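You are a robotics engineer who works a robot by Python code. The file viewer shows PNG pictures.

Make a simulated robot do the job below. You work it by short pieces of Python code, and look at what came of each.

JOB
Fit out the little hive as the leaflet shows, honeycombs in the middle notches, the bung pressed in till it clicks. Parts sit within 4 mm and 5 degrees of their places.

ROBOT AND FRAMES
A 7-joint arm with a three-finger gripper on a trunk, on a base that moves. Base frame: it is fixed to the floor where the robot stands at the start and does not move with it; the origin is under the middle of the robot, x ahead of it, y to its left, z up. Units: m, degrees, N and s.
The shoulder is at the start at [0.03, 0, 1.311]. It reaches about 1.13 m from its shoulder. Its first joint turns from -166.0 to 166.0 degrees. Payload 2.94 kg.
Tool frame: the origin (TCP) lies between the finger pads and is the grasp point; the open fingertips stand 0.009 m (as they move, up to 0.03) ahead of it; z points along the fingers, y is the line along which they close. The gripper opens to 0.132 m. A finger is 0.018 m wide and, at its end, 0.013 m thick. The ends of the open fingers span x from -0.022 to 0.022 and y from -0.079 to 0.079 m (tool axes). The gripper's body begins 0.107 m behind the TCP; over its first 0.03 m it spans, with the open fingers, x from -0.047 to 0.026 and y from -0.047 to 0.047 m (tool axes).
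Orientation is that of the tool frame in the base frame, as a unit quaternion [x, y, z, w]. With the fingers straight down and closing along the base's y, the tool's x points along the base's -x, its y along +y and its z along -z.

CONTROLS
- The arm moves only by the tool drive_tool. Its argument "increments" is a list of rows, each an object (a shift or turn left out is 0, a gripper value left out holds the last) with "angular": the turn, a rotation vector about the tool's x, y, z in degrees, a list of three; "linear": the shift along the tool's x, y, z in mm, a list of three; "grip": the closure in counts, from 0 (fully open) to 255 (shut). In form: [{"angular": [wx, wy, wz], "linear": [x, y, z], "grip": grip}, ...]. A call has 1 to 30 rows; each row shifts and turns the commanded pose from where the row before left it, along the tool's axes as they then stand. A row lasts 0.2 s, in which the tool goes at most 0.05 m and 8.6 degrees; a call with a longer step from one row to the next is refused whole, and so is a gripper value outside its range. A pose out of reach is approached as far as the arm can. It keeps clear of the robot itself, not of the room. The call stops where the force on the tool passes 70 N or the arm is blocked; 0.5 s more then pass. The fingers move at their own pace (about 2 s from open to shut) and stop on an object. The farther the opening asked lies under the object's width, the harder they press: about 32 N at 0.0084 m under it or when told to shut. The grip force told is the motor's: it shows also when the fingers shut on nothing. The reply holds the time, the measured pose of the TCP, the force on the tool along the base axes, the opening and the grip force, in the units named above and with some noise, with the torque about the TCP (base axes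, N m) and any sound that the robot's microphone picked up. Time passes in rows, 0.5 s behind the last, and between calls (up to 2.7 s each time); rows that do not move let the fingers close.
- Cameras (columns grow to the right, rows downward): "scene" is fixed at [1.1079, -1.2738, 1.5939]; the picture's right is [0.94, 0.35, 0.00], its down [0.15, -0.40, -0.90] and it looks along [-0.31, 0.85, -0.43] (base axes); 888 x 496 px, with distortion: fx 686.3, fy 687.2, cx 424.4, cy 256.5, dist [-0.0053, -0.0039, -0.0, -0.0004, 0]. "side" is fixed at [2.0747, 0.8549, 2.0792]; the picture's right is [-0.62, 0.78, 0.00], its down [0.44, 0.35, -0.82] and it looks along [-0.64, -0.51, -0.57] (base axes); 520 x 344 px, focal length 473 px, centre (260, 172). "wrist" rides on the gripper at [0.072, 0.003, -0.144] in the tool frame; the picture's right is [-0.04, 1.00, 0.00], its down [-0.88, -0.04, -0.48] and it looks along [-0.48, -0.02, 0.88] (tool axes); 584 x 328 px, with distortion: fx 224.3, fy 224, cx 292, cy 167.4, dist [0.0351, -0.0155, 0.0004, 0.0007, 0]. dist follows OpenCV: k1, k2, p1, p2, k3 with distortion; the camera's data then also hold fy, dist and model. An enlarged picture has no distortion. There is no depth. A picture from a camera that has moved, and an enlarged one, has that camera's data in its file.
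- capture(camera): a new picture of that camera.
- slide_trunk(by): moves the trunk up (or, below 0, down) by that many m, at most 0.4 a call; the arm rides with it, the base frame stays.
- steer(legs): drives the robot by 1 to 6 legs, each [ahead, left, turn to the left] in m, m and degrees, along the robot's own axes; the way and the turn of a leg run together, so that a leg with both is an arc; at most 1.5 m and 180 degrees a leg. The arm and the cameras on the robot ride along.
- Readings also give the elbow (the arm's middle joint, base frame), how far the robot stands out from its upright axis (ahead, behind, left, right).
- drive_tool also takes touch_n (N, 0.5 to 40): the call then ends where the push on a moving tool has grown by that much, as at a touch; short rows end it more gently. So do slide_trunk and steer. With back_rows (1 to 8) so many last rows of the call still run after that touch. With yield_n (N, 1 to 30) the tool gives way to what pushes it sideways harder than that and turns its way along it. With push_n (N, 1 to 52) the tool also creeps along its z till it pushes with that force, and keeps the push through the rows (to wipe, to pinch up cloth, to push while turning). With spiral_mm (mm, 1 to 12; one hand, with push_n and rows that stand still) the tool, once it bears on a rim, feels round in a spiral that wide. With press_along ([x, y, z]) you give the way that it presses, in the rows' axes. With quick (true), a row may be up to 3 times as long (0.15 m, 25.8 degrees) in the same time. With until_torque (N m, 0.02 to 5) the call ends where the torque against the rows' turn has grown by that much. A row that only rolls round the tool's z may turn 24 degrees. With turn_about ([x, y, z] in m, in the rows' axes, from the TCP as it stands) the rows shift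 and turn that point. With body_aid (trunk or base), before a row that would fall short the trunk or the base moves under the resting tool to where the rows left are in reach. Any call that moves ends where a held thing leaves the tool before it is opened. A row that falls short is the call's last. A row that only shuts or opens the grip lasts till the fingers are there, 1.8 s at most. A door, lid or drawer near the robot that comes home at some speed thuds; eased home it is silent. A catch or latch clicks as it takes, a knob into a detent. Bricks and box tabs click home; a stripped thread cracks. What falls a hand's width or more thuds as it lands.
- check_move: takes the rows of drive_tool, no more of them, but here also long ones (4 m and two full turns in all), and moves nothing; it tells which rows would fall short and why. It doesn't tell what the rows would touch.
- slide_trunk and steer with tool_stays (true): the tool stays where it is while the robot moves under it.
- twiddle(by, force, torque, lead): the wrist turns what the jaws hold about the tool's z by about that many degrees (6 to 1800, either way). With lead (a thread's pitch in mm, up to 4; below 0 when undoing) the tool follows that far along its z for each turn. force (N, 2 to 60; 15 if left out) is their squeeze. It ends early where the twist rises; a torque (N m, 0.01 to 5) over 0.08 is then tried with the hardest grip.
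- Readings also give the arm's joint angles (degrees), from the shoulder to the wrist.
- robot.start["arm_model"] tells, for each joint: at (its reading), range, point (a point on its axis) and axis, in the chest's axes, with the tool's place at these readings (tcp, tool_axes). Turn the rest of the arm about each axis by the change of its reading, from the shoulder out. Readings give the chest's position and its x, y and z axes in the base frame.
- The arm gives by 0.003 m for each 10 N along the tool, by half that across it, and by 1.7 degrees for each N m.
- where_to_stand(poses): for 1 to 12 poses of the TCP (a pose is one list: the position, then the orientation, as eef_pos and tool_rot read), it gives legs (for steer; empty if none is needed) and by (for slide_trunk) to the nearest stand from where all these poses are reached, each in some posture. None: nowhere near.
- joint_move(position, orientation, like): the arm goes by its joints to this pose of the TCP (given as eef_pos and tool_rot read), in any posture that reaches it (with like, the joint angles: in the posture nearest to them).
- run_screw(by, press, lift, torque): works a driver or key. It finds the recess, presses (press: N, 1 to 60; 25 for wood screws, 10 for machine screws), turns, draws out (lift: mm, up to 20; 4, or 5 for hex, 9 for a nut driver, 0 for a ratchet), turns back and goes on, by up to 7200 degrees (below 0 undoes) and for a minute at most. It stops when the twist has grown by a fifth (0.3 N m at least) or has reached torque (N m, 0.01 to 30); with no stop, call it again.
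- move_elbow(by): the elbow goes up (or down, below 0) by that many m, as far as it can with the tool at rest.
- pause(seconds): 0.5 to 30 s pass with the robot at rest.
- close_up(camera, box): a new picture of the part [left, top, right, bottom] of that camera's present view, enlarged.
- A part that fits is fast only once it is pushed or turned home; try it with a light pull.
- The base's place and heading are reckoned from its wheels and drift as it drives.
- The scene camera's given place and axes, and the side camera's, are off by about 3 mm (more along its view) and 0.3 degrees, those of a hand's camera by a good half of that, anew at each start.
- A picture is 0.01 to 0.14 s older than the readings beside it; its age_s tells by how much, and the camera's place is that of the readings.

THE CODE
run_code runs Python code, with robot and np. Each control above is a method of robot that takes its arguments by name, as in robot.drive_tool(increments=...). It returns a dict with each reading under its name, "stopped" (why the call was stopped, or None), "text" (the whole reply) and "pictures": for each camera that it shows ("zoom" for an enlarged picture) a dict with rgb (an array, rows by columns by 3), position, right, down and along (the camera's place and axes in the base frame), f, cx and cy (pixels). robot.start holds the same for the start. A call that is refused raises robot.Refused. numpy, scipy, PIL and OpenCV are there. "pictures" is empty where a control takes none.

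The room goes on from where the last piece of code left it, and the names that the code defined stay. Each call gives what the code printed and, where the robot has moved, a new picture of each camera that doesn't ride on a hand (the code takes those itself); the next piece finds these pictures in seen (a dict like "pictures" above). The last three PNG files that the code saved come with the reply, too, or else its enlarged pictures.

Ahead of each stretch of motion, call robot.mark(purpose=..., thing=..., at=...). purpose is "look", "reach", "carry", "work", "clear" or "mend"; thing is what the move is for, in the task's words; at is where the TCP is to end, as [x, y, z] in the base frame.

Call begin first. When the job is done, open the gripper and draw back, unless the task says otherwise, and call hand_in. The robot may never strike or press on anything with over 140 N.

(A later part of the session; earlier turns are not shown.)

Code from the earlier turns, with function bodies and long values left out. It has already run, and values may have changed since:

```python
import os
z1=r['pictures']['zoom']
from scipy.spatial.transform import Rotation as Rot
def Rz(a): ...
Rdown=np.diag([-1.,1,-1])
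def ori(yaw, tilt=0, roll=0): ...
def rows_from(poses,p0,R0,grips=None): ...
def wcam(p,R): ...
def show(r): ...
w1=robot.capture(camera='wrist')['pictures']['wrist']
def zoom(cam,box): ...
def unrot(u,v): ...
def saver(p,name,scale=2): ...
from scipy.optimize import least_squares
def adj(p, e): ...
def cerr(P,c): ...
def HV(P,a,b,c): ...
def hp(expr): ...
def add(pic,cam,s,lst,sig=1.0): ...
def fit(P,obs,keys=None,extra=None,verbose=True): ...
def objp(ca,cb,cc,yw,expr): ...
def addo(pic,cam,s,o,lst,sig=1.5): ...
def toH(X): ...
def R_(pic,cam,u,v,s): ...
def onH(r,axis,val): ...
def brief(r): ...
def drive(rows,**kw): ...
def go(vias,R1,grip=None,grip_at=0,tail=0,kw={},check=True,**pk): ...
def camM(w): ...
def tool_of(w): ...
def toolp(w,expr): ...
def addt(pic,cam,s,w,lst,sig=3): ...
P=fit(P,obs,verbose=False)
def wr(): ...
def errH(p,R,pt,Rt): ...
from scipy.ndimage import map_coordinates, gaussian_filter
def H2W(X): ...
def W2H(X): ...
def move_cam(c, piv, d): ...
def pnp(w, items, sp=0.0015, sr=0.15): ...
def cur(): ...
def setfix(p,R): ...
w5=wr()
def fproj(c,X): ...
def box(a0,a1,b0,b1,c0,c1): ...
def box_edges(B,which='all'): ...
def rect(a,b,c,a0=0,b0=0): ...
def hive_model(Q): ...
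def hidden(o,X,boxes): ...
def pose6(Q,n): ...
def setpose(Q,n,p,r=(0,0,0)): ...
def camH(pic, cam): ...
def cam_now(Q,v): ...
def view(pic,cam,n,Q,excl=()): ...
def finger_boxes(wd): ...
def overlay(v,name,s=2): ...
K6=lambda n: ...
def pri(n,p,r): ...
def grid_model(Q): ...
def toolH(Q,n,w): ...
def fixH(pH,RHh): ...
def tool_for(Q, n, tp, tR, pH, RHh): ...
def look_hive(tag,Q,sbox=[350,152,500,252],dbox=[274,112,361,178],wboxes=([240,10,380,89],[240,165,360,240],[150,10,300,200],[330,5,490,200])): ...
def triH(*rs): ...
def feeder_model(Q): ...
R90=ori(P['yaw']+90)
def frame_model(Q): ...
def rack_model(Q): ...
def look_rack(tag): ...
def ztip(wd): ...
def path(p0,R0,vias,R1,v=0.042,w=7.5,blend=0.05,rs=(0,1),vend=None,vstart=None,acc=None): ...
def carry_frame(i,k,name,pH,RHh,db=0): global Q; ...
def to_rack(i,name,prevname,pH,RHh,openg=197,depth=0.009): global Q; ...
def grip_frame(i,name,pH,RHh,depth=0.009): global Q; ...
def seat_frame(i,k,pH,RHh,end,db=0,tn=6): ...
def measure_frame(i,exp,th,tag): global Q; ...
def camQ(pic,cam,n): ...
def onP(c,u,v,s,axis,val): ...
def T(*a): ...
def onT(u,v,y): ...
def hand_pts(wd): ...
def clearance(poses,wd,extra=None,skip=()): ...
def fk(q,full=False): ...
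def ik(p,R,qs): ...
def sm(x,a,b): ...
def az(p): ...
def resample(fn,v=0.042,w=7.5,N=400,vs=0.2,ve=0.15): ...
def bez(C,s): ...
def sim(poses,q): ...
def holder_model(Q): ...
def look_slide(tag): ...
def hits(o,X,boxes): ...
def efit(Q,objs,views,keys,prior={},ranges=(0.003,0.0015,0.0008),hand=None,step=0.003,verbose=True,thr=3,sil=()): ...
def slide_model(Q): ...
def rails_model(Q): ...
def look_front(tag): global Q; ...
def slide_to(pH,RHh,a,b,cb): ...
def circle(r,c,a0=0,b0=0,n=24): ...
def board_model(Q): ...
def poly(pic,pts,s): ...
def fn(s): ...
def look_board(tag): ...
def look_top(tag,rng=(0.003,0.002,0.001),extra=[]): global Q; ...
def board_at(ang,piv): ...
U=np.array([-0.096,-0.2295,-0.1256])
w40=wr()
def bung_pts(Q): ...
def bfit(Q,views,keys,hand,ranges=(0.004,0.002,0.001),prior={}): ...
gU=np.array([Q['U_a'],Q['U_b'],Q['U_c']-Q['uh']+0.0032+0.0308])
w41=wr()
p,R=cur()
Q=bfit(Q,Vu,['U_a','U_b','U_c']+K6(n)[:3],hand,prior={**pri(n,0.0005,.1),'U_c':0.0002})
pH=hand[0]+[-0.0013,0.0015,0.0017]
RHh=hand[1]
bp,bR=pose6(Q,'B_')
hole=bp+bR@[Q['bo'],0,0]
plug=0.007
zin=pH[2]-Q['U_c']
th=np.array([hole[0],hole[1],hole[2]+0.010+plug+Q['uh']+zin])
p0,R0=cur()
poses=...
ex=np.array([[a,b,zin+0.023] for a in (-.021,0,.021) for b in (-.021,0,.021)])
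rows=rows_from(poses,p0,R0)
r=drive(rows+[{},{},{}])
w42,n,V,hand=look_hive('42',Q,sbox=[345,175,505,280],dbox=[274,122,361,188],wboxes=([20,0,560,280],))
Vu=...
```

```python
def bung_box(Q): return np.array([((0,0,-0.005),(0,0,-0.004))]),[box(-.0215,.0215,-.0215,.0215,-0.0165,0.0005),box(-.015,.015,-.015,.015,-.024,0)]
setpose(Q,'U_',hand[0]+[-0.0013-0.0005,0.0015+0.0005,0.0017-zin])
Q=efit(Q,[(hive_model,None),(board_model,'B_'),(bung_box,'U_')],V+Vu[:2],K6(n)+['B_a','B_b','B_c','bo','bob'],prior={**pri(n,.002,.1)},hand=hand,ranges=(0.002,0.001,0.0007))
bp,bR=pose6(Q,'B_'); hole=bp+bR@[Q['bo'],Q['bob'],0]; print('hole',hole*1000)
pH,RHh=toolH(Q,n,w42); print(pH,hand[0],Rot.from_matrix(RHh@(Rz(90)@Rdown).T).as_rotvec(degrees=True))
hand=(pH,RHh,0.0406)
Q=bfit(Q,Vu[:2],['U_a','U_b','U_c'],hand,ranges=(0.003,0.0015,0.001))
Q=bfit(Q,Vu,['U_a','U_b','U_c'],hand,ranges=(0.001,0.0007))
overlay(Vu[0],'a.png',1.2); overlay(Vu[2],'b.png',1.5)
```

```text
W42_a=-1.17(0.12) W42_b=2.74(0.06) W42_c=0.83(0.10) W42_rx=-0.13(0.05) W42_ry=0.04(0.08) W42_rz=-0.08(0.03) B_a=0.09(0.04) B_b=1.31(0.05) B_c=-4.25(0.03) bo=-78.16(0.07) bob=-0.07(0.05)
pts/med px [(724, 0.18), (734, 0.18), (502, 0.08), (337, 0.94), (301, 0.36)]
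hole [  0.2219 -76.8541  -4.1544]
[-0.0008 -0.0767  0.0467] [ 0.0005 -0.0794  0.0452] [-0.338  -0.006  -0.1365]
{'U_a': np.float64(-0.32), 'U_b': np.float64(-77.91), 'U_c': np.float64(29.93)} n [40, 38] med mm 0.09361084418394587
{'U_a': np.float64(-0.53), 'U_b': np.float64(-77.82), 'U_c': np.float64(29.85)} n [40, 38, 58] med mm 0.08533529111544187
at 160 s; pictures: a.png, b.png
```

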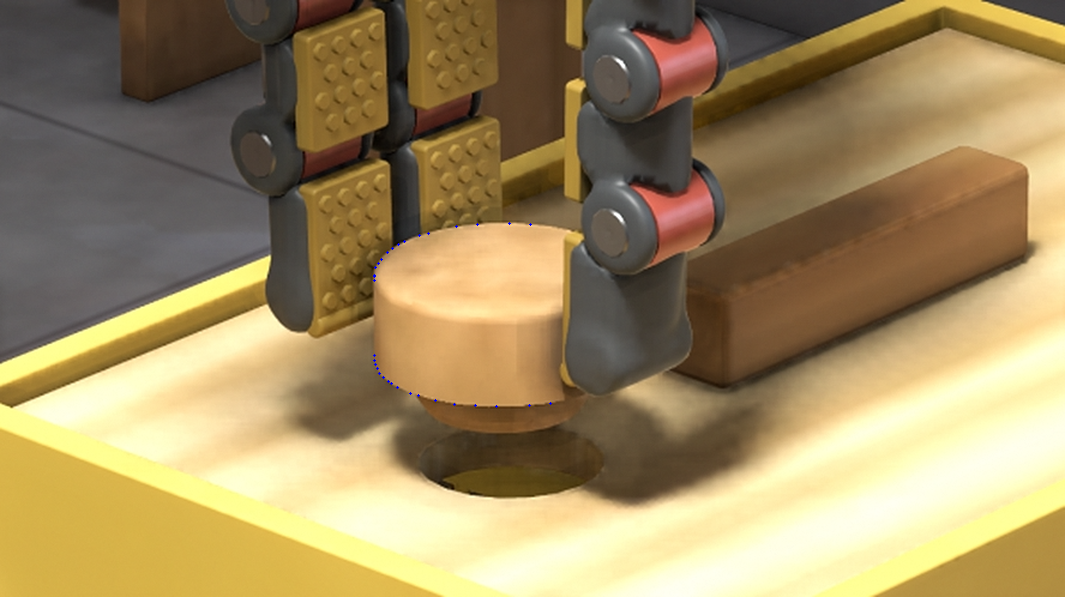

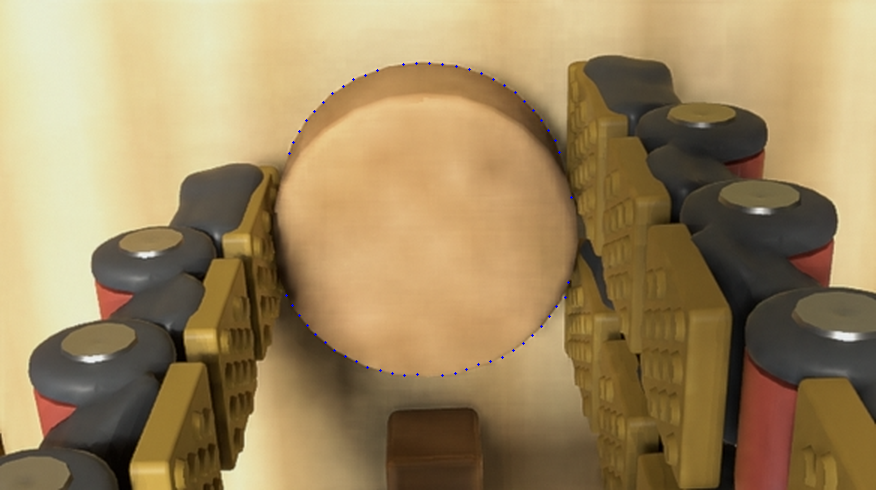

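```python
fixH(pH,RHh); p0,R0=cur(); d=np.array([hole[0]-Q['U_a'],hole[1]-Q['U_b'],0]); print(d)
poses=[(H2W(pH+d-[0,0,z]),R0) for z in (0.003,0.006,0.009,0.011,0.013,0.0145,0.016,0.0175,0.019)]
r=drive(rows_from(poses,p0,R0),touch_n=4)
def look_bung(tag,dz=None):
    global Q
    w,n,V,hand=look_hive(tag,Q,sbox=[345,175,505,280],dbox=[274,122,361,188],wboxes=([20,0,560,280],))
    setpose(Q,n,hand[0]+[-0.0013,0.0022,0.0015]-W2H(tool_of(w)[0]))
    setpose(Q,'U_',[hole[0],hole[1],hand[0][2]+0.0015-0.0168 if dz is None else dz])
    Vu=[view(zoom('scene',[370,200,440,247]),'scene','S_',Q),view(zoom('side',[282,130,327,160]),'side','D_',Q),view(zoom('wrist',[235,105,355,190]),'wrist',n,Q)]
    Q=efit(Q,[(hive_model,None),(board_model,'B_'),(bung_box,'U_')],V,K6(n)+['B_a','B_b','B_c','B_ry'],prior={**pri(n,.002,.1),'B_a':0.0003,'B_b':0.0003},hand=hand,ranges=(0.002,0.001,0.0007))
    pH,RHh=toolH(Q,n,w); print('tool',pH); hand=(pH,RHh,hand[2])
    Q=bfit(Q,Vu[:2],['U_a','U_b','U_c'],hand,ranges=(0.003,0.0015,0.001))
    print('gap under head mm',(Q['U_c']-Q['uh']-hole[2])*1000)
    saver(Vu[0]['pic'],'a.png',1.2); return pH,RHh
pH,RHh=look_bung('43')
```

```text
[0.0008 0.001  0.    ]
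t 162.5 stop: None | H [  1.5 -76.4  26.7] F_H [-0.6  1.2  4.1] T_H [ 0.08  0.07 -0.03] w 0.0406 ff 30.1
   >> heard: snap
W43_a=-0.66(0.10) W43_b=2.77(0.05) W43_c=1.15(0.09) W43_rx=-0.23(0.05) W43_ry=0.04(0.08) W43_rz=-0.10(0.03) B_a=0.31(0.06) B_b=1.08(0.07) B_c=-3.98(0.05) B_ry=0.06(0.02)
pts/med px [(683, 0.15), (707, 0.17), (489, 0.09)]
tool [ 0.0006 -0.0754  0.0293]
{'U_a': np.float64(0.77), 'U_b': np.float64(-76.75), 'U_c': np.float64(12.19)} n [41, 39] med mm 0.15431808517215098
gap under head mm 0.07554234859753935
at 163 s; pictures: scene, side, a.png
```

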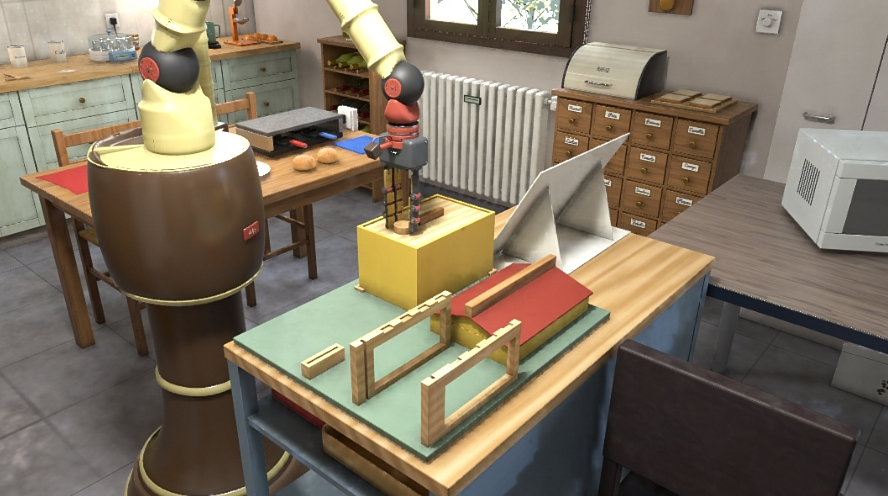

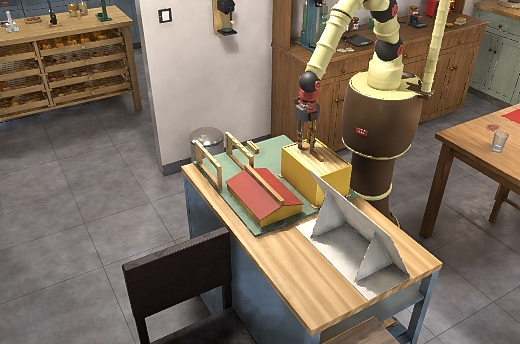

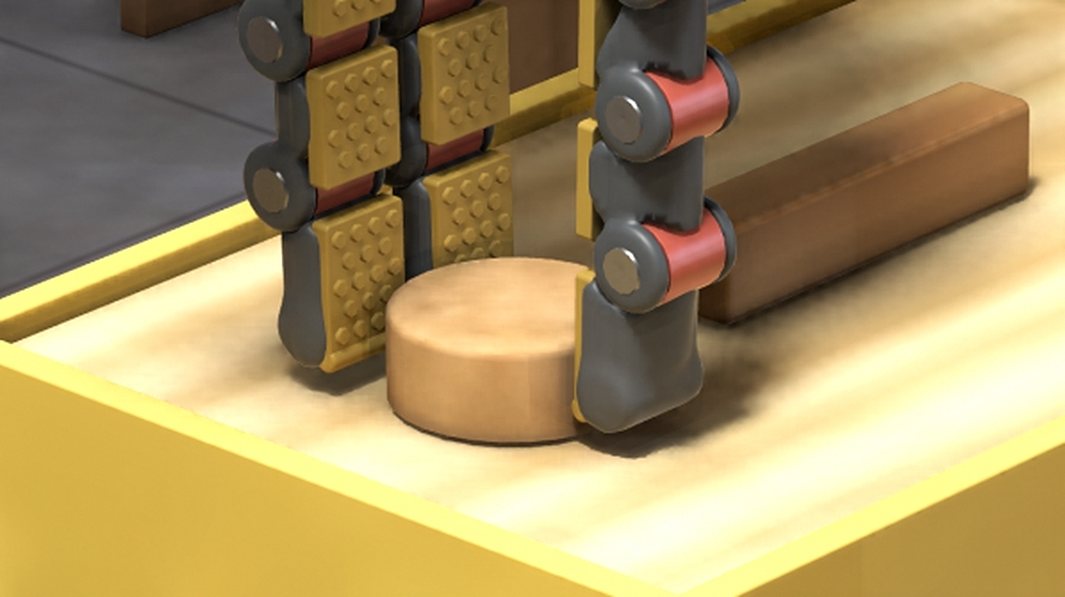

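```python
robot.mark(purpose='work',thing='bung',at=list(H2W(pH)))
r=drive([{'linear':[0,0,1.2]},{'linear':[0,0,1.2]},{'linear':[0,0,1.0]},{},{}])
r=drive([{'linear':[0,0,-2.5]},{'linear':[0,0,-2.5]},{'linear':[0,0,-1.8]},{},{},{}])
pH2,RH2=look_bung('44')
```

```text
t 163.6 stop: None | H [  1.3 -76.5  26.3] F_H [-2.  -1.4  8.6] T_H [ 0.03  0.22 -0.02] w 0.0406 ff 30.8
   >> mean force: [-2.77, -0.07, 8.26]
t 164.9 stop: None | H [  2.2 -77.5  28.2] F_H [ 0.1 -0.1 -1.1] T_H [-0.12  0.04 -0.03] w 0.0406 ff 30.6
   >> mean force: [-0.32, -0.48, -1.41]
W44_a=-1.15(0.11) W44_b=0.92(0.05) W44_c=1.35(0.10) W44_rx=-0.12(0.04) W44_ry=0.12(0.08) W44_rz=-0.05(0.03) B_a=0.82(0.07) B_b=1.05(0.07) B_c=-2.90(0.05) B_ry=0.41(0.03)
pts/med px [(719, 0.19), (708, 0.19), (491, 0.12)]
tool [ 0.0005 -0.0754  0.0305]
{'U_a': np.float64(0.56), 'U_b': np.float64(-76.71), 'U_c': np.float64(13.65)} n [38, 37] med mm 0.09774037753011783
gap under head mm 1.5382554709936351
at 165 s; pictures: scene, side, a.png
```

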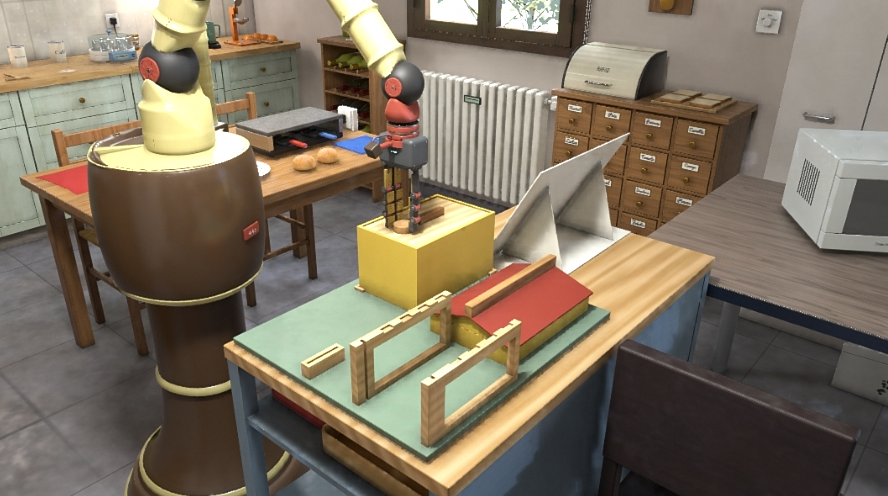

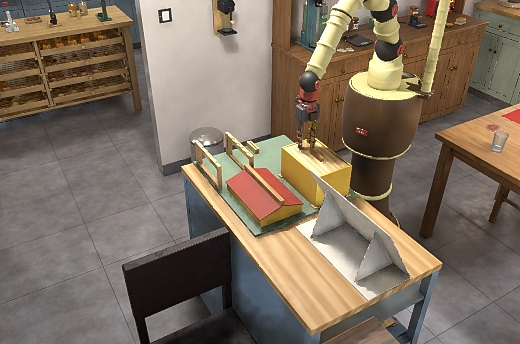

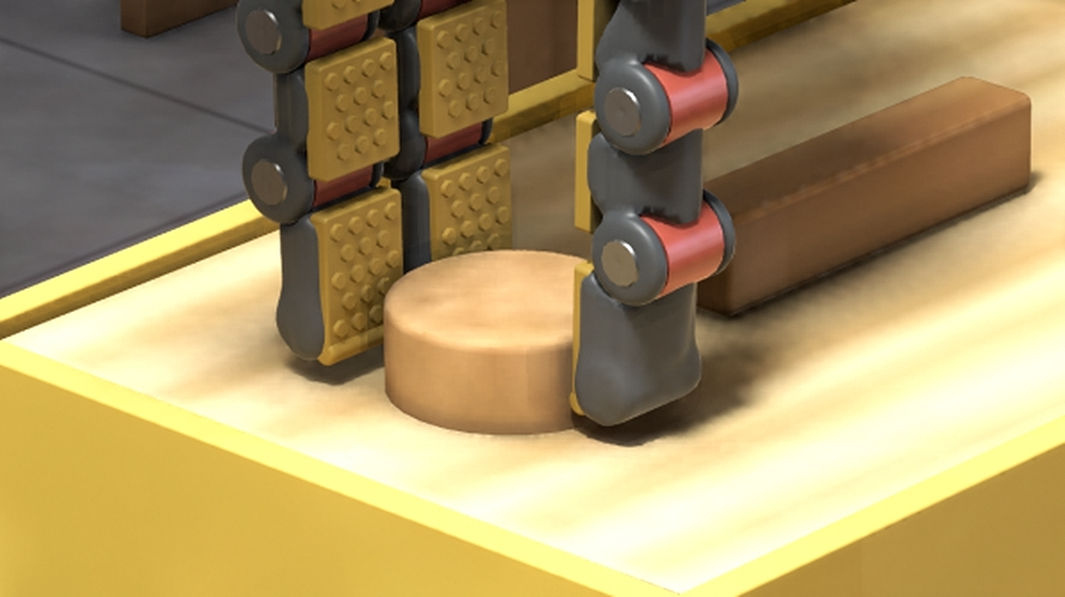

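```python
r=drive([{'linear':[0,0,1.3]},{'linear':[0,0,1.0]},{},{}])
pH,RHh=look_bung('45'); pH_last,RH_last=pH,RHh
s_ro=zoom('scene',[420,245,605,375]); d_ro=zoom('side',[218,158,312,232]); saver(s_ro,'a.png',1.5); saver(d_ro,'b.png',2.5)
```

```text
t 165.8 stop: None | H [  1.6 -76.5  27.4] F_H [ 0.3 -1.4 -0.4] T_H [ 0.04  0.19 -0.04] w 0.0406 ff 31.2
   >> mean force: [-0.63, -0.82, 0.56]
W45_a=-0.71(0.10) W45_b=1.33(0.05) W45_c=0.68(0.09) W45_rx=-0.11(0.05) W45_ry=0.08(0.08) W45_rz=-0.08(0.03) B_a=0.93(0.06) B_b=0.99(0.08) B_c=-3.82(0.04) B_ry=0.02(0.02)
pts/med px [(723, 0.16), (706, 0.18), (497, 0.13)]
tool [ 0.0007 -0.0756  0.0288]
{'U_a': np.float64(0.85), 'U_b': np.float64(-76.82), 'U_c': np.float64(11.99)} n [40, 37] med mm 0.08784286920416758
gap under head mm -0.12005962592473614
at 166 s; pictures: scene, side, a.png, b.png
```

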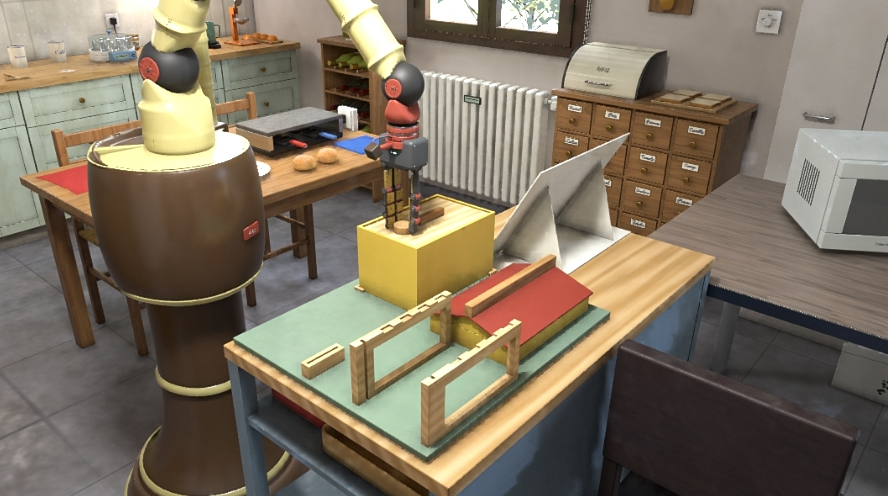

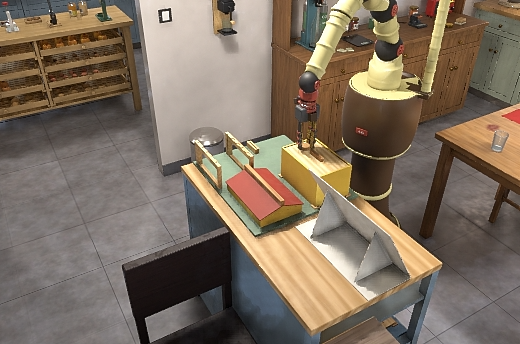

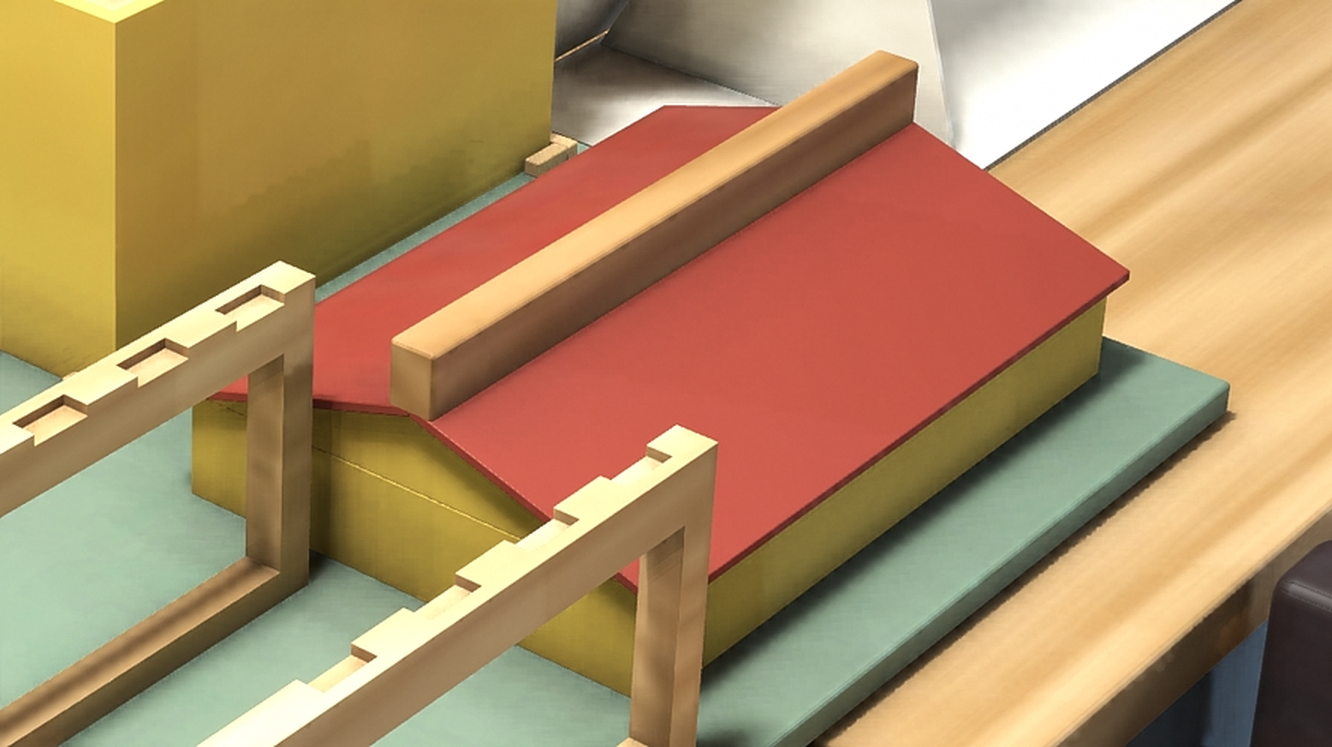

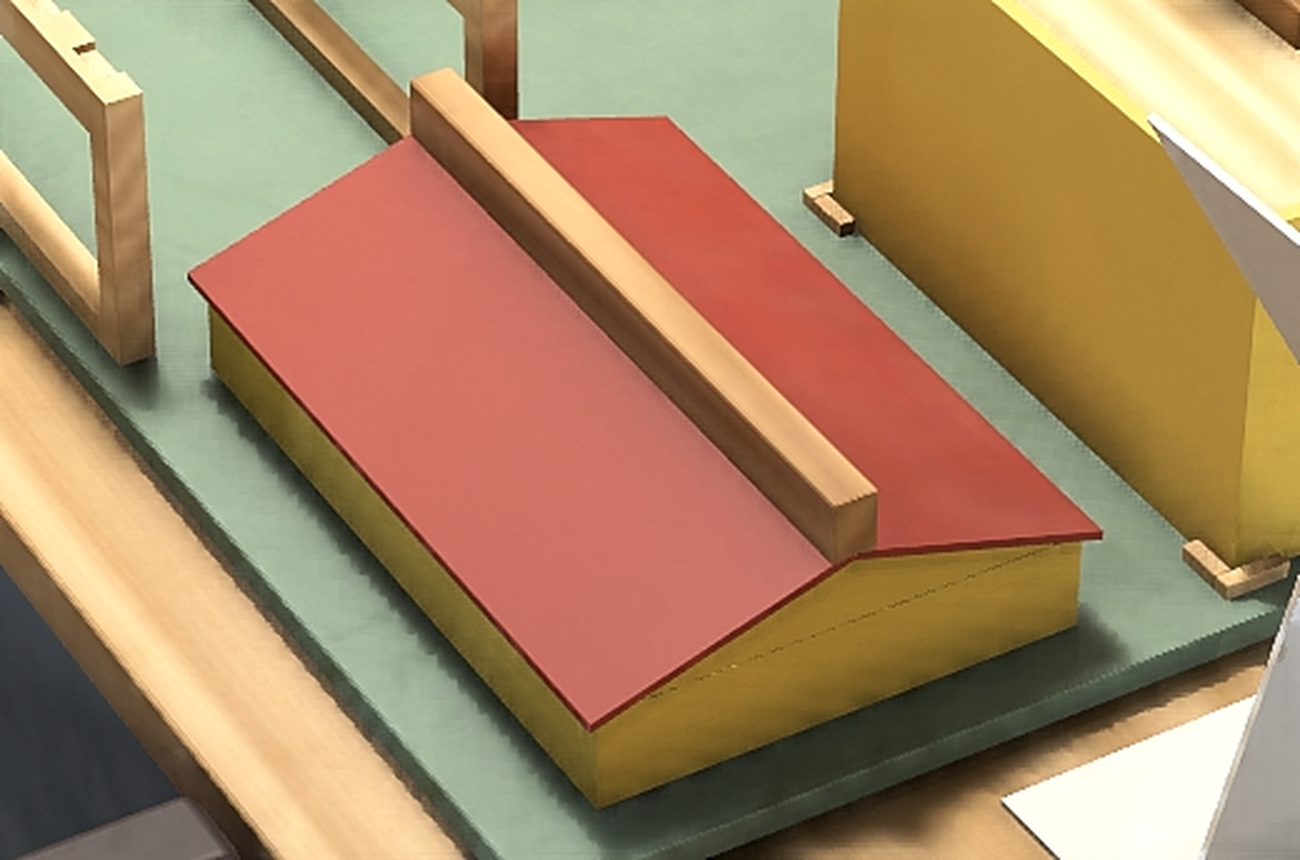

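```python
cS=camQ(s_ro,'scene','S_'); cD=camQ(d_ro,'side','D_')
print('eave far left',T((cS,1129,271,1.5),(cD,592,726,2.5)))
print('eave near left',T((cS,663,105,1.5),(cD,1102,533,2.5)))
print('ridge left far',T((cS,918,64,1.5),(cD,834,505,2.5)),'left near',T((cS,880,50,1.5),(cD,877,491,2.5)))
print('ridge right far',T((cS,431,360,1.5),(cD,410,80,2.5)),'right near',T((cS,390,341,1.5),(cD,451,66,2.5)))
print('ridge foot',T((cS,914,122,1.5),(cD,834,562,2.5)))
print('skirt far left',T((cS,1099,373,1.5),(cD,598,808,2.5)),onP(cS,192,492,1.5,2,-0.1493),onP(cD,1077,626,2.5,2,-0.1493),onP(cD,212,372,2.5,2,-0.1493))
```

```text
eave far left (array([ 339.8,  126.8, -107.5]), array([0., 0.]))
eave near left (array([ 139.4,  126.6, -107.6]), array([0.5, 0.5]))
ridge left far (array([248.3, 125.3, -54.2]), array([0.3, 0.3])) left near (array([232. , 126. , -54.1]), array([0., 0.]))
ridge right far (array([ 247.8, -161.9,  -55.1]), array([0.2, 0.2])) right near (array([ 231.1, -161.7,  -54.6]), array([0.3, 0.3]))
ridge foot (array([248.2, 126.1, -77.7]), array([0.6, 0.6]))
skirt far left (array([ 335. ,  122.1, -148.8]), array([0.4, 0.4])) [ 144.  -156.1 -149.3] [ 144.8  123.  -149.3] [ 335.6 -154.7 -149.3]
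at 166 s; pictures: none, as the robot has not moved
```

```python
def roof_model(Q):
    # origin: middle of the skirt's lower edge
    a,b,ea,eb,ec,w,rc,rf=[Q[k] for k in ('qA','qB','qea','qeb','qec','qw','qrc','qrf')]
    Bx=[box(-a,a,-b,b,0,ec-0.004),box(-w,w,-eb,eb,rf,rc)]
    n_=10
    for i in range(n_):
        x0=w+(ea-w)*i/n_; x1=w+(ea-w)*(i+1)/n_; z=rf+(ec-rf)*(i+1)/n_-0.0005
        Bx+=[box(x0,x1,-eb,eb,z-0.004,z),box(-x1,-x0,-eb,eb,z-0.004,z)]
        if x1<a: Bx+=[box(-x1,x1,-b,b,0.01,z)]
    E=rect(a,b,0)+[((s*a,u*b,0),(s*a,u*b,ec-0.008)) for s in (-1,1) for u in (-1,1)]+rect(w,eb,rc)
    E+=[((s*ea,-eb,ec),(s*ea,eb,ec)) for s in (-1,1)]+[((s*ea,u*eb,ec),(s*w,u*eb,rf)) for s in (-1,1) for u in (-1,1)]+[((s*w,-eb,rf),(s*w,eb,rf)) for s in (-1,1)]
    return E,Bx
Q.update(qA=0.0954,qB=0.1393,qea=0.1002,qeb=0.144,qec=0.0418,qw=0.0083,qrc=0.095,qrf=0.0716); setpose(Q,'T_',(0.2397,-0.0172,-0.1493))
Vr=[view(s_ro,'scene','S_',Q),view(d_ro,'side','D_',Q)]
rob=[(roof_model,'T_'),(rack_model,'K_'),(hive_model,None)]
Q=efit(Q,rob,Vr,['T_a','T_b','T_rz','qA','qB','qea','qeb','qec','qw','qrc','qrf'],ranges=(0.002,0.001))
robot.mark(purpose='clear',thing='bung',at=list(H2W(pH_last+[0,0,0.04])))
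r=drive([{'grip':160}])
fixH(pH_last,RH_last); gT=np.array([Q['T_a'],Q['T_b'],Q['T_c']+Q['qrf']+0.0025+0.0298])
robot.mark(purpose='reach',thing='roof',at=list(H2W(gT)))
p0,R0=cur(); poses=path(p0,R0,[H2W(pH_last+[0,0,0.05]),H2W([gT[0],gT[1],0.075]),H2W(gT+[0,0,0.05])],ori(P['yaw']+90+Q['T_rz']),v=0.038,blend=[(0.025,0.06),(0.09,0.05)],rs=(0.1,0.8),vstart=0.006)
print(len(poses),clearance(poses[2:],0.049,skip=('board','bung')))
rows=rows_from(poses,p0,R0); rows[3]['grip']=193; c=robot.check_move(increments=rows)['text']; print(c); assert 'every' in c
r=drive(rows+[{},{}]); print(errH(*cur(),*poses[-1]))
def look_roof(tag):
    w,n,V,hand=look_hive(tag,Q,sbox=[420,245,605,375],dbox=[218,158,312,232],wboxes=([60,0,520,260],))
    V[1]['excl']=[]; setpose(Q,n,hand[0]+[-0.0013,0.0015,0.0017]-W2H(tool_of(w)[0])); return w,n,V,hand
w50,n,V,hand=look_roof('50')
Q=efit(Q,rob,V,K6(n)+['T_a','T_b','T_rz'],prior={**pri(n,.001,.1)},hand=hand,ranges=(0.003,0.0015,0.001))
pH,RHh=toolH(Q,n,w50); print(pH,hand[0]); overlay(V[0],'a.png',1.2); overlay(V[2],'b.png',1.6)
```

```text
T_a=239.63(0.04) T_b=-17.61(0.04) T_rz=-0.04(0.01) qA=94.94(0.06) qB=139.41(0.06) qea=100.53(0.03) qeb=144.22(0.05) qec=42.07(0.05) qw=8.85(0.03) qrc=94.61(0.05) qrf=71.06(0.05)
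pts/med px [(942, 0.17), (1077, 0.21)]
t 166.9 stop: None | H [  1.7 -76.5  27.3] F_H [ 1.2 -0.3  0.4] T_H [ 0.01 -0.03  0.01] w 0.0487 ff 0.1
   >> mean force: [-0.12, -0.47, -0.06]
12 {'hive': (0.0427, 0), 'mat': (0.1221, 9), 'rack': (0.1325, 9), 'roof': (0.0231, 9), 'leaf': (0.1385, 9), 'robot': (0.3484, 0)}
every row is in reach
t 169.9 stop: None | H [242.4 -19.5   5.9] F_H [-0.7 -0.8 -0.4] T_H [-0.02  0.02  0.03] w 0.032 ff 0.0
   >> mean force: [-0.02, 0.35, -0.04]
(array([ 2.5, -1.9,  2.1]), array([ 0.02, -0.36, -0.  ]))
W50_a=-1.41(0.10) W50_b=1.24(0.31) W50_c=0.00(0.07) W50_rx=-0.07(0.06) W50_ry=0.09(0.04) W50_rz=-0.21(0.04) T_a=239.64(0.02) T_b=-17.62(0.04) T_rz=-0.04(0.01)
pts/med px [(914, 0.21), (970, 0.2), (351, 0.1)]
[ 0.2403 -0.0183  0.0067] [ 0.2422 -0.0195  0.0062]
at 170 s; pictures: scene, side, a.png, b.png
```

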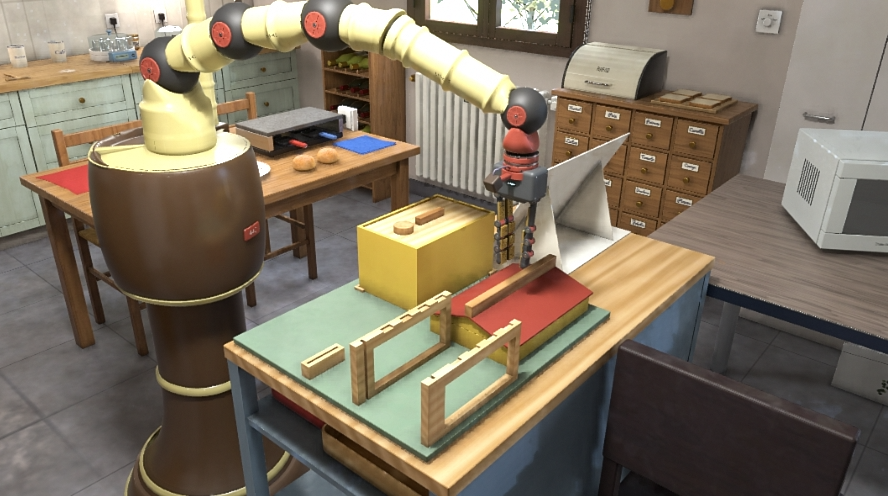

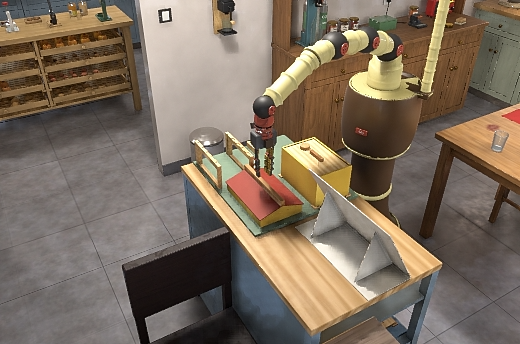

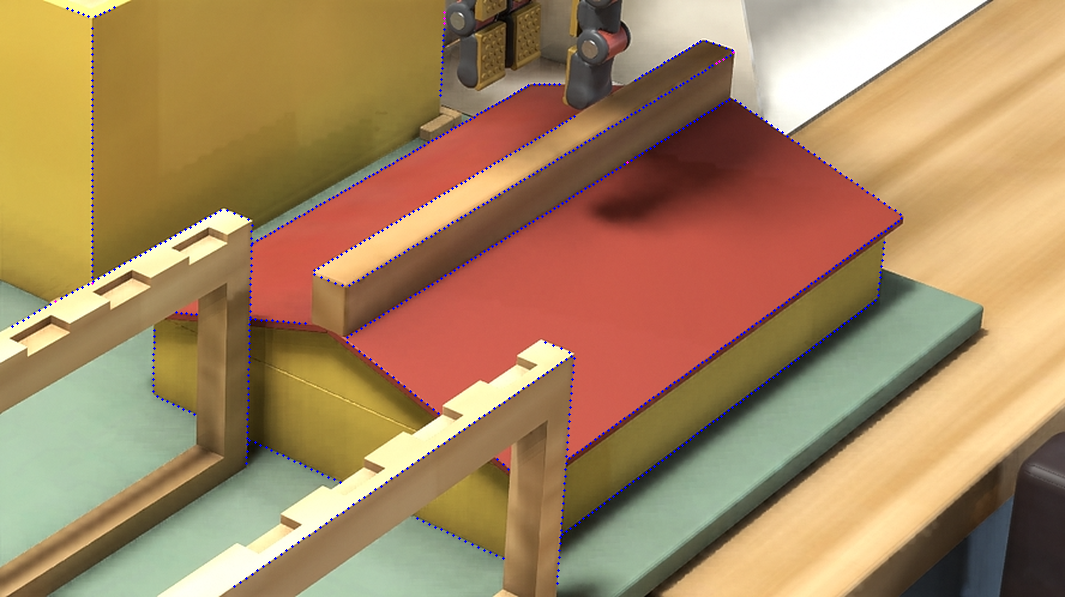

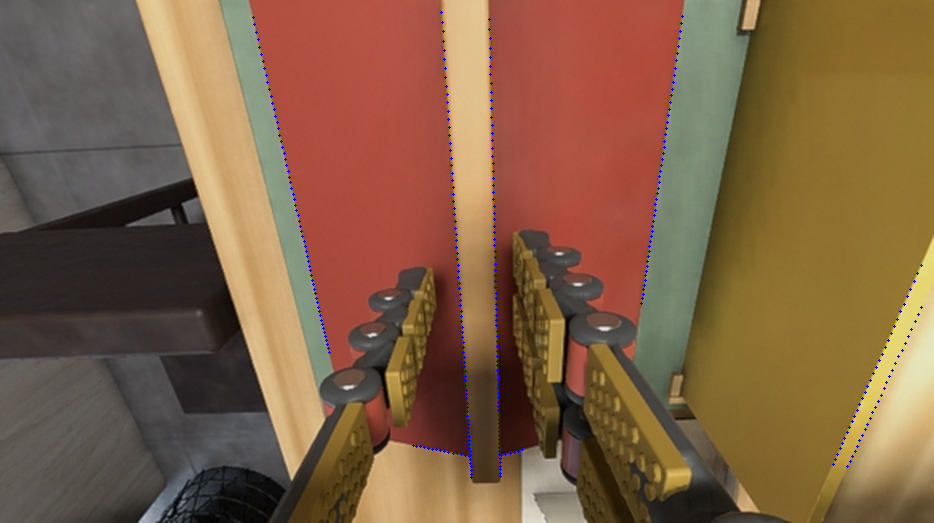

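```python
fixH(pH,RHh); p0,R0=cur(); RTf=ori(P['yaw']+90+Q['T_rz'])
poses=path(p0,R0,[H2W(gT+[0,0,0.022]),H2W(gT)],RTf,v=0.016,blend=0.015,rs=(0,0.6))
r=drive(rows_from(poses,p0,R0)+[{},{'grip':255},{}]); assert 0.014<r['grip_width']<0.021
w51,n,V,hand=look_roof('51')
Q=efit(Q,rob,V,K6(n)+K6('T_'),prior={**pri(n,.001,.1)},hand=hand,ranges=(0.003,0.0015,0.001))
pH,RHh=toolH(Q,n,w51); print(pH,hand[0]); saver(zoom('scene',[485,250,555,297]),'a.png',1.1)
tp,tR=pose6(Q,'T_'); T_in=(RHh.T@(tp-pH),RHh.T@tR); print(T_in[0])
cW=camQ(w5,'wrist','W5_')
print('leaflet top corner',T((camQ(z1,'scene','S_'),640,0,1),(camQ(d_ro,'side','D_'),1151,118,2.5),(cW,955,528,2)),'right edge',onP(camQ(w1,'wrist','W1_'),271.5,123,1,2,-0.158),onP(camQ(d_ro,'side','D_'),1003,801,2.5,2,-0.159))
```

```text
t 172.5 stop: None | H [241.6 -18.2 -48.6] F_H [-0.5  0.8 -0.1] T_H [ 0.06 -0.03  0.06] w 0.0179 ff 32.6
   >> mean force: [0.02, 0.11, -0.08]
W51_a=-1.78(0.08) W51_b=1.75(1.00) W51_c=1.46(0.11) W51_rx=-0.02(0.08) W51_ry=0.02(0.05) W51_rz=-0.07(0.04) T_a=240.02(0.04) T_b=-17.62(0.06) T_c=-149.23(0.03) T_rx=0.02(0.02) T_ry=-0.02(0.02) T_rz=-0.09(0.02)
pts/med px [(829, 0.2), (919, 0.2), (181, 0.09)]
[ 0.2396 -0.0168 -0.0467] [ 0.2415 -0.0183 -0.0484]
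[ 0.0008 -0.0001  0.1025]
leaflet top corner (array([173.3, 178.7, 100.3]), array([6.8, 3.5, 7.4])) right edge [  18.6  185.5 -158. ] [ 210.5  176.3 -159. ]
at 173 s; pictures: scene, side, a.png
```

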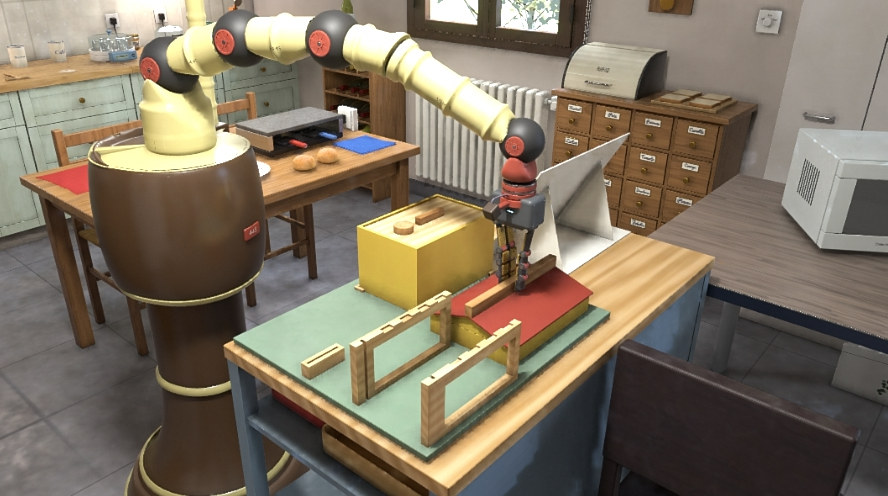

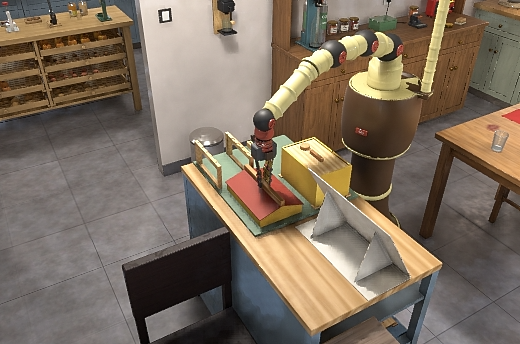

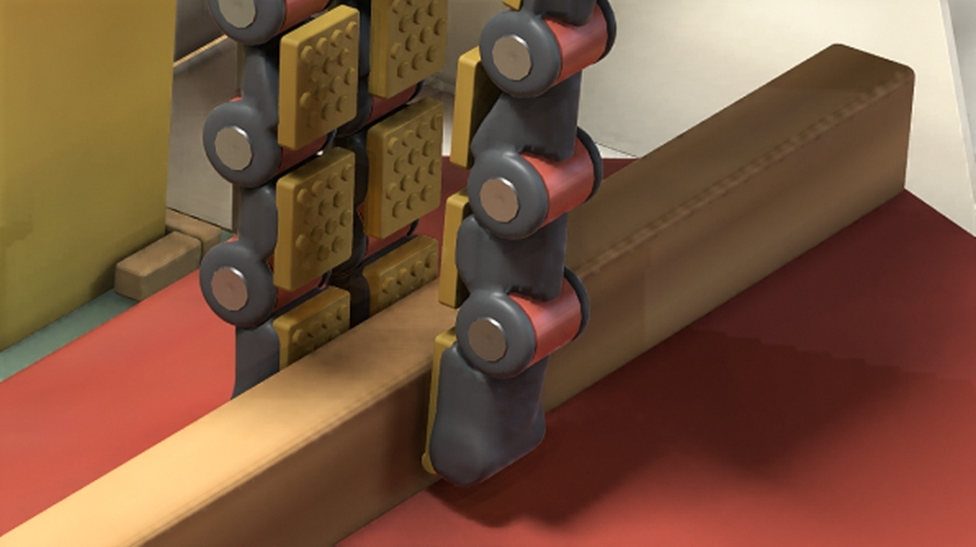

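```python
fixH(pH,RHh); p0,R0=cur()
pt,Rt=tool_for(Q,'T_',(0,0,0.013),np.eye(3),pH,RHh); th=W2H(pt); zt=th[2]+0.028
ex=np.array([T_in[0]+T_in[1]@[a,b,c] for a in np.linspace(-1,1,9)*0.1 for b in np.linspace(-1,1,9)*0.144 for c in (0,0.04)])
poses=path(p0,R0,[H2W([pH[0],pH[1],zt]),H2W([th[0],th[1],zt]),pt],Rt,v=0.03,blend=[(0.06,0.06),(0.04,0.028)],rs=(0.3,0.9),vstart=0.004)
print(len(poses),clearance(poses[:-2],0.018,ex,skip=('board','bung','roof','mat')))
rows=rows_from(poses,p0,R0); c=robot.check_move(increments=rows)['text']; print(c); assert 'every' in c
robot.mark(purpose='carry',thing='roof',at=list(pt-[0,0,0.035]))
r=drive(rows+[{},{},{}]); print(errH(*cur(),pt,Rt))
def look_fin(tag,rng=(0.004,0.002,0.001),init=None):
    global Q
    w,n,V,hand=look_hive(tag,Q,sbox=[335,150,520,300],dbox=[265,105,372,190],wboxes=([60,0,520,260],))
    setpose(Q,n,hand[0]+[-0.0013,0.0018,0.0015]-W2H(tool_of(w)[0])); hp_=hand[0]+[-0.0013,0.0018,0.0015]
    if init is None: setpose(Q,'T_',hp_+hand[1]@T_in[0],Rot.from_matrix(hand[1]@T_in[1]).as_euler('xyz',degrees=True))
    Q=efit(Q,[(hive_model,None),(roof_model,'T_')],V,K6(n)+K6('T_'),prior={**pri(n,.001,.1),**pri('T_',.003,1)},hand=hand,ranges=rng)
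    overlay(V[0],'a.png',1.4); overlay(V[1],'b.png',2)
    return (*toolH(Q,n,w),V)
pH,RHh,V=look_fin('52')
```

```text
17 {'hive': (0.0328, 14), 'rack': (0.0122, 0), 'leaf': (0.0266, 14), 'robot': (0.2736, 14)}
every row is in reach
t 176.8 stop: None | H [  0.1  -0.8 113.4] F_H [-0.3 -0.2 -4.2] T_H [-0.    0.03  0.01] w 0.0179 ff 31.7
   >> mean force: [-0.38, -0.07, -5.39]
(array([-0.1, -1.7, -1.8]), array([0.16, 0.22, 0.37]))
W52_a=-0.11(0.07) W52_b=1.79(1.00) W52_c=1.40(0.11) W52_rx=-0.02(0.08) W52_ry=0.03(0.04) W52_rz=-0.11(0.04) T_a=-1.88(0.05) T_b=0.40(0.07) T_c=13.08(0.04) T_rx=0.15(0.02) T_ry=0.30(0.02) T_rz=0.30(0.02)
pts/med px [(952, 0.3), (855, 0.17), (186, 0.07)]
at 177 s; pictures: scene, side, a.png, b.png
```

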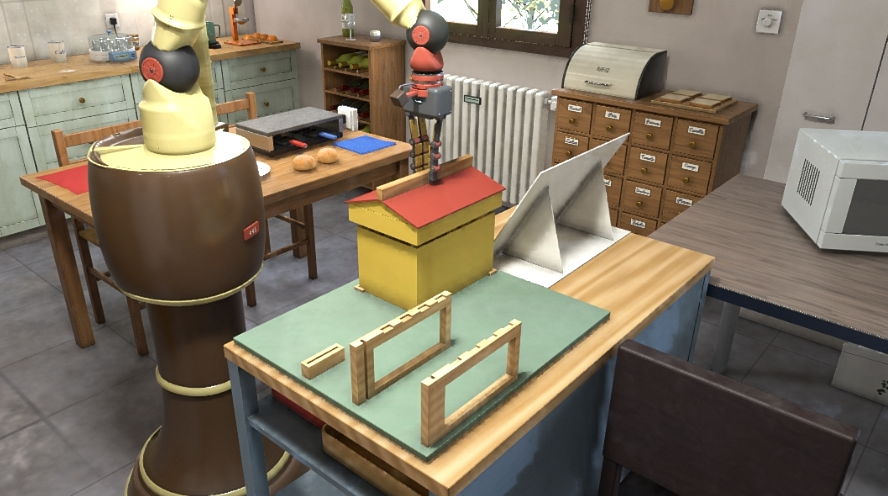

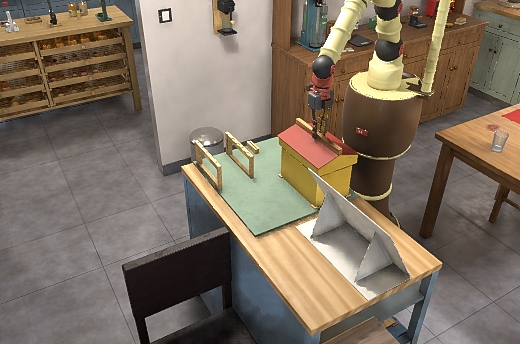

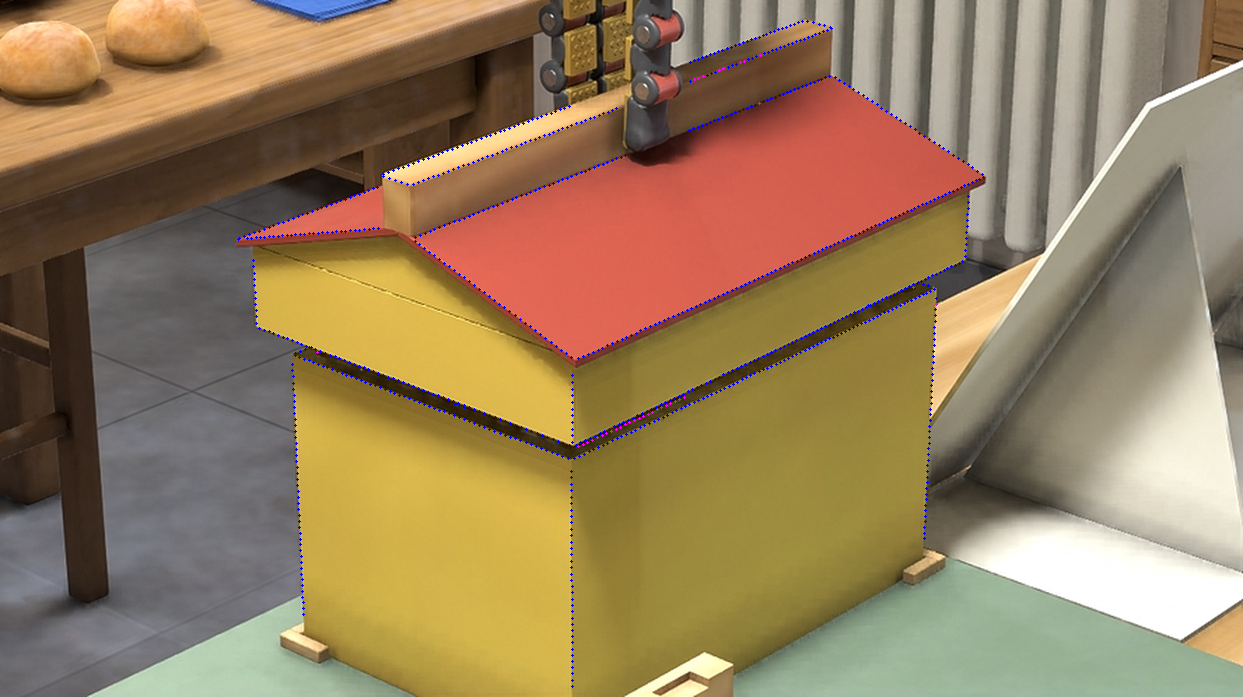

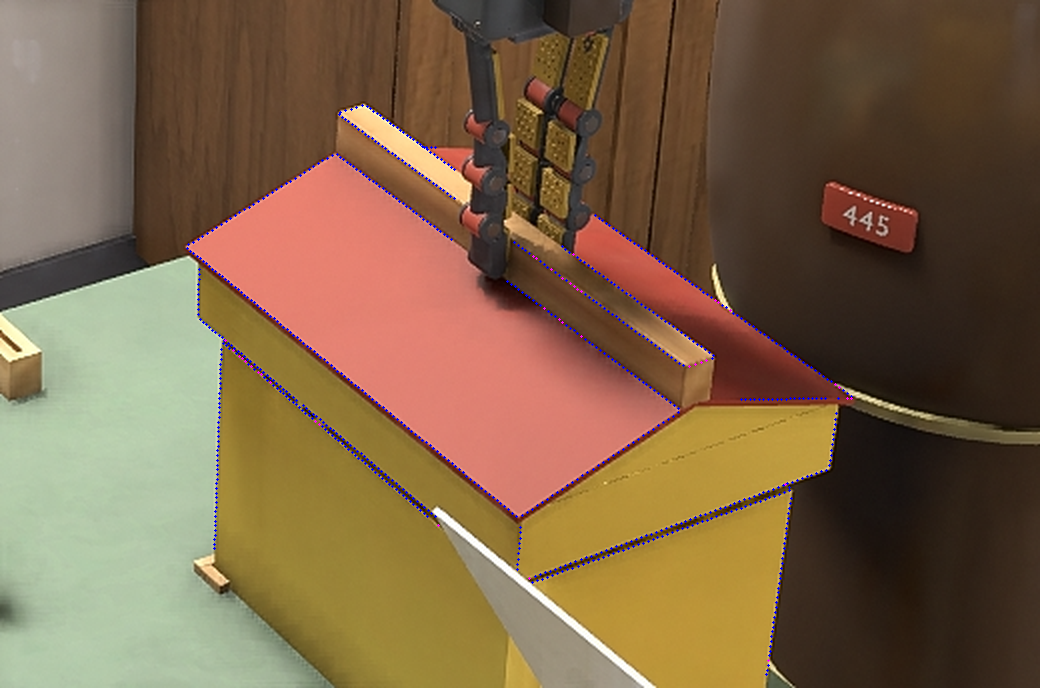

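```python
fixH(pH,RHh); p0,R0=cur(); tp,tR=pose6(Q,'T_'); T_in=(RHh.T@(tp-pH),RHh.T@tR)
poses=[tool_for(Q,'T_',(a,0,c),np.eye(3),pH,RHh) for a,c in ((-0.0006,0.010),(0,0.006),(0,0.003))]
r=drive(rows_from(poses,p0,R0)+[{},{}],touch_n=4)
pH,RHh,V=look_fin('53',rng=(0.003,0.0015,0.001)); os.remove('b.png')
```

```text
t 178.2 stop: None | H [  1.3  -0.9 103.3] F_H [ 0.3  1.1 -6.1] T_H [ 0.03  0.01 -0.02] w 0.0179 ff 32.1
   >> mean force: [0.0, 0.15, -4.99]
W53_a=-1.31(0.07) W53_b=2.17(1.00) W53_c=1.32(0.11) W53_rx=0.02(0.08) W53_ry=0.13(0.04) W53_rz=-0.05(0.04) T_a=0.97(0.05) T_b=-0.28(0.07) T_c=2.81(0.03) T_rx=-0.19(0.02) T_ry=-0.13(0.02) T_rz=-0.21(0.02)
pts/med px [(774, 0.3), (733, 0.12), (187, 0.09)]
at 178 s; pictures: scene, side, a.png
```

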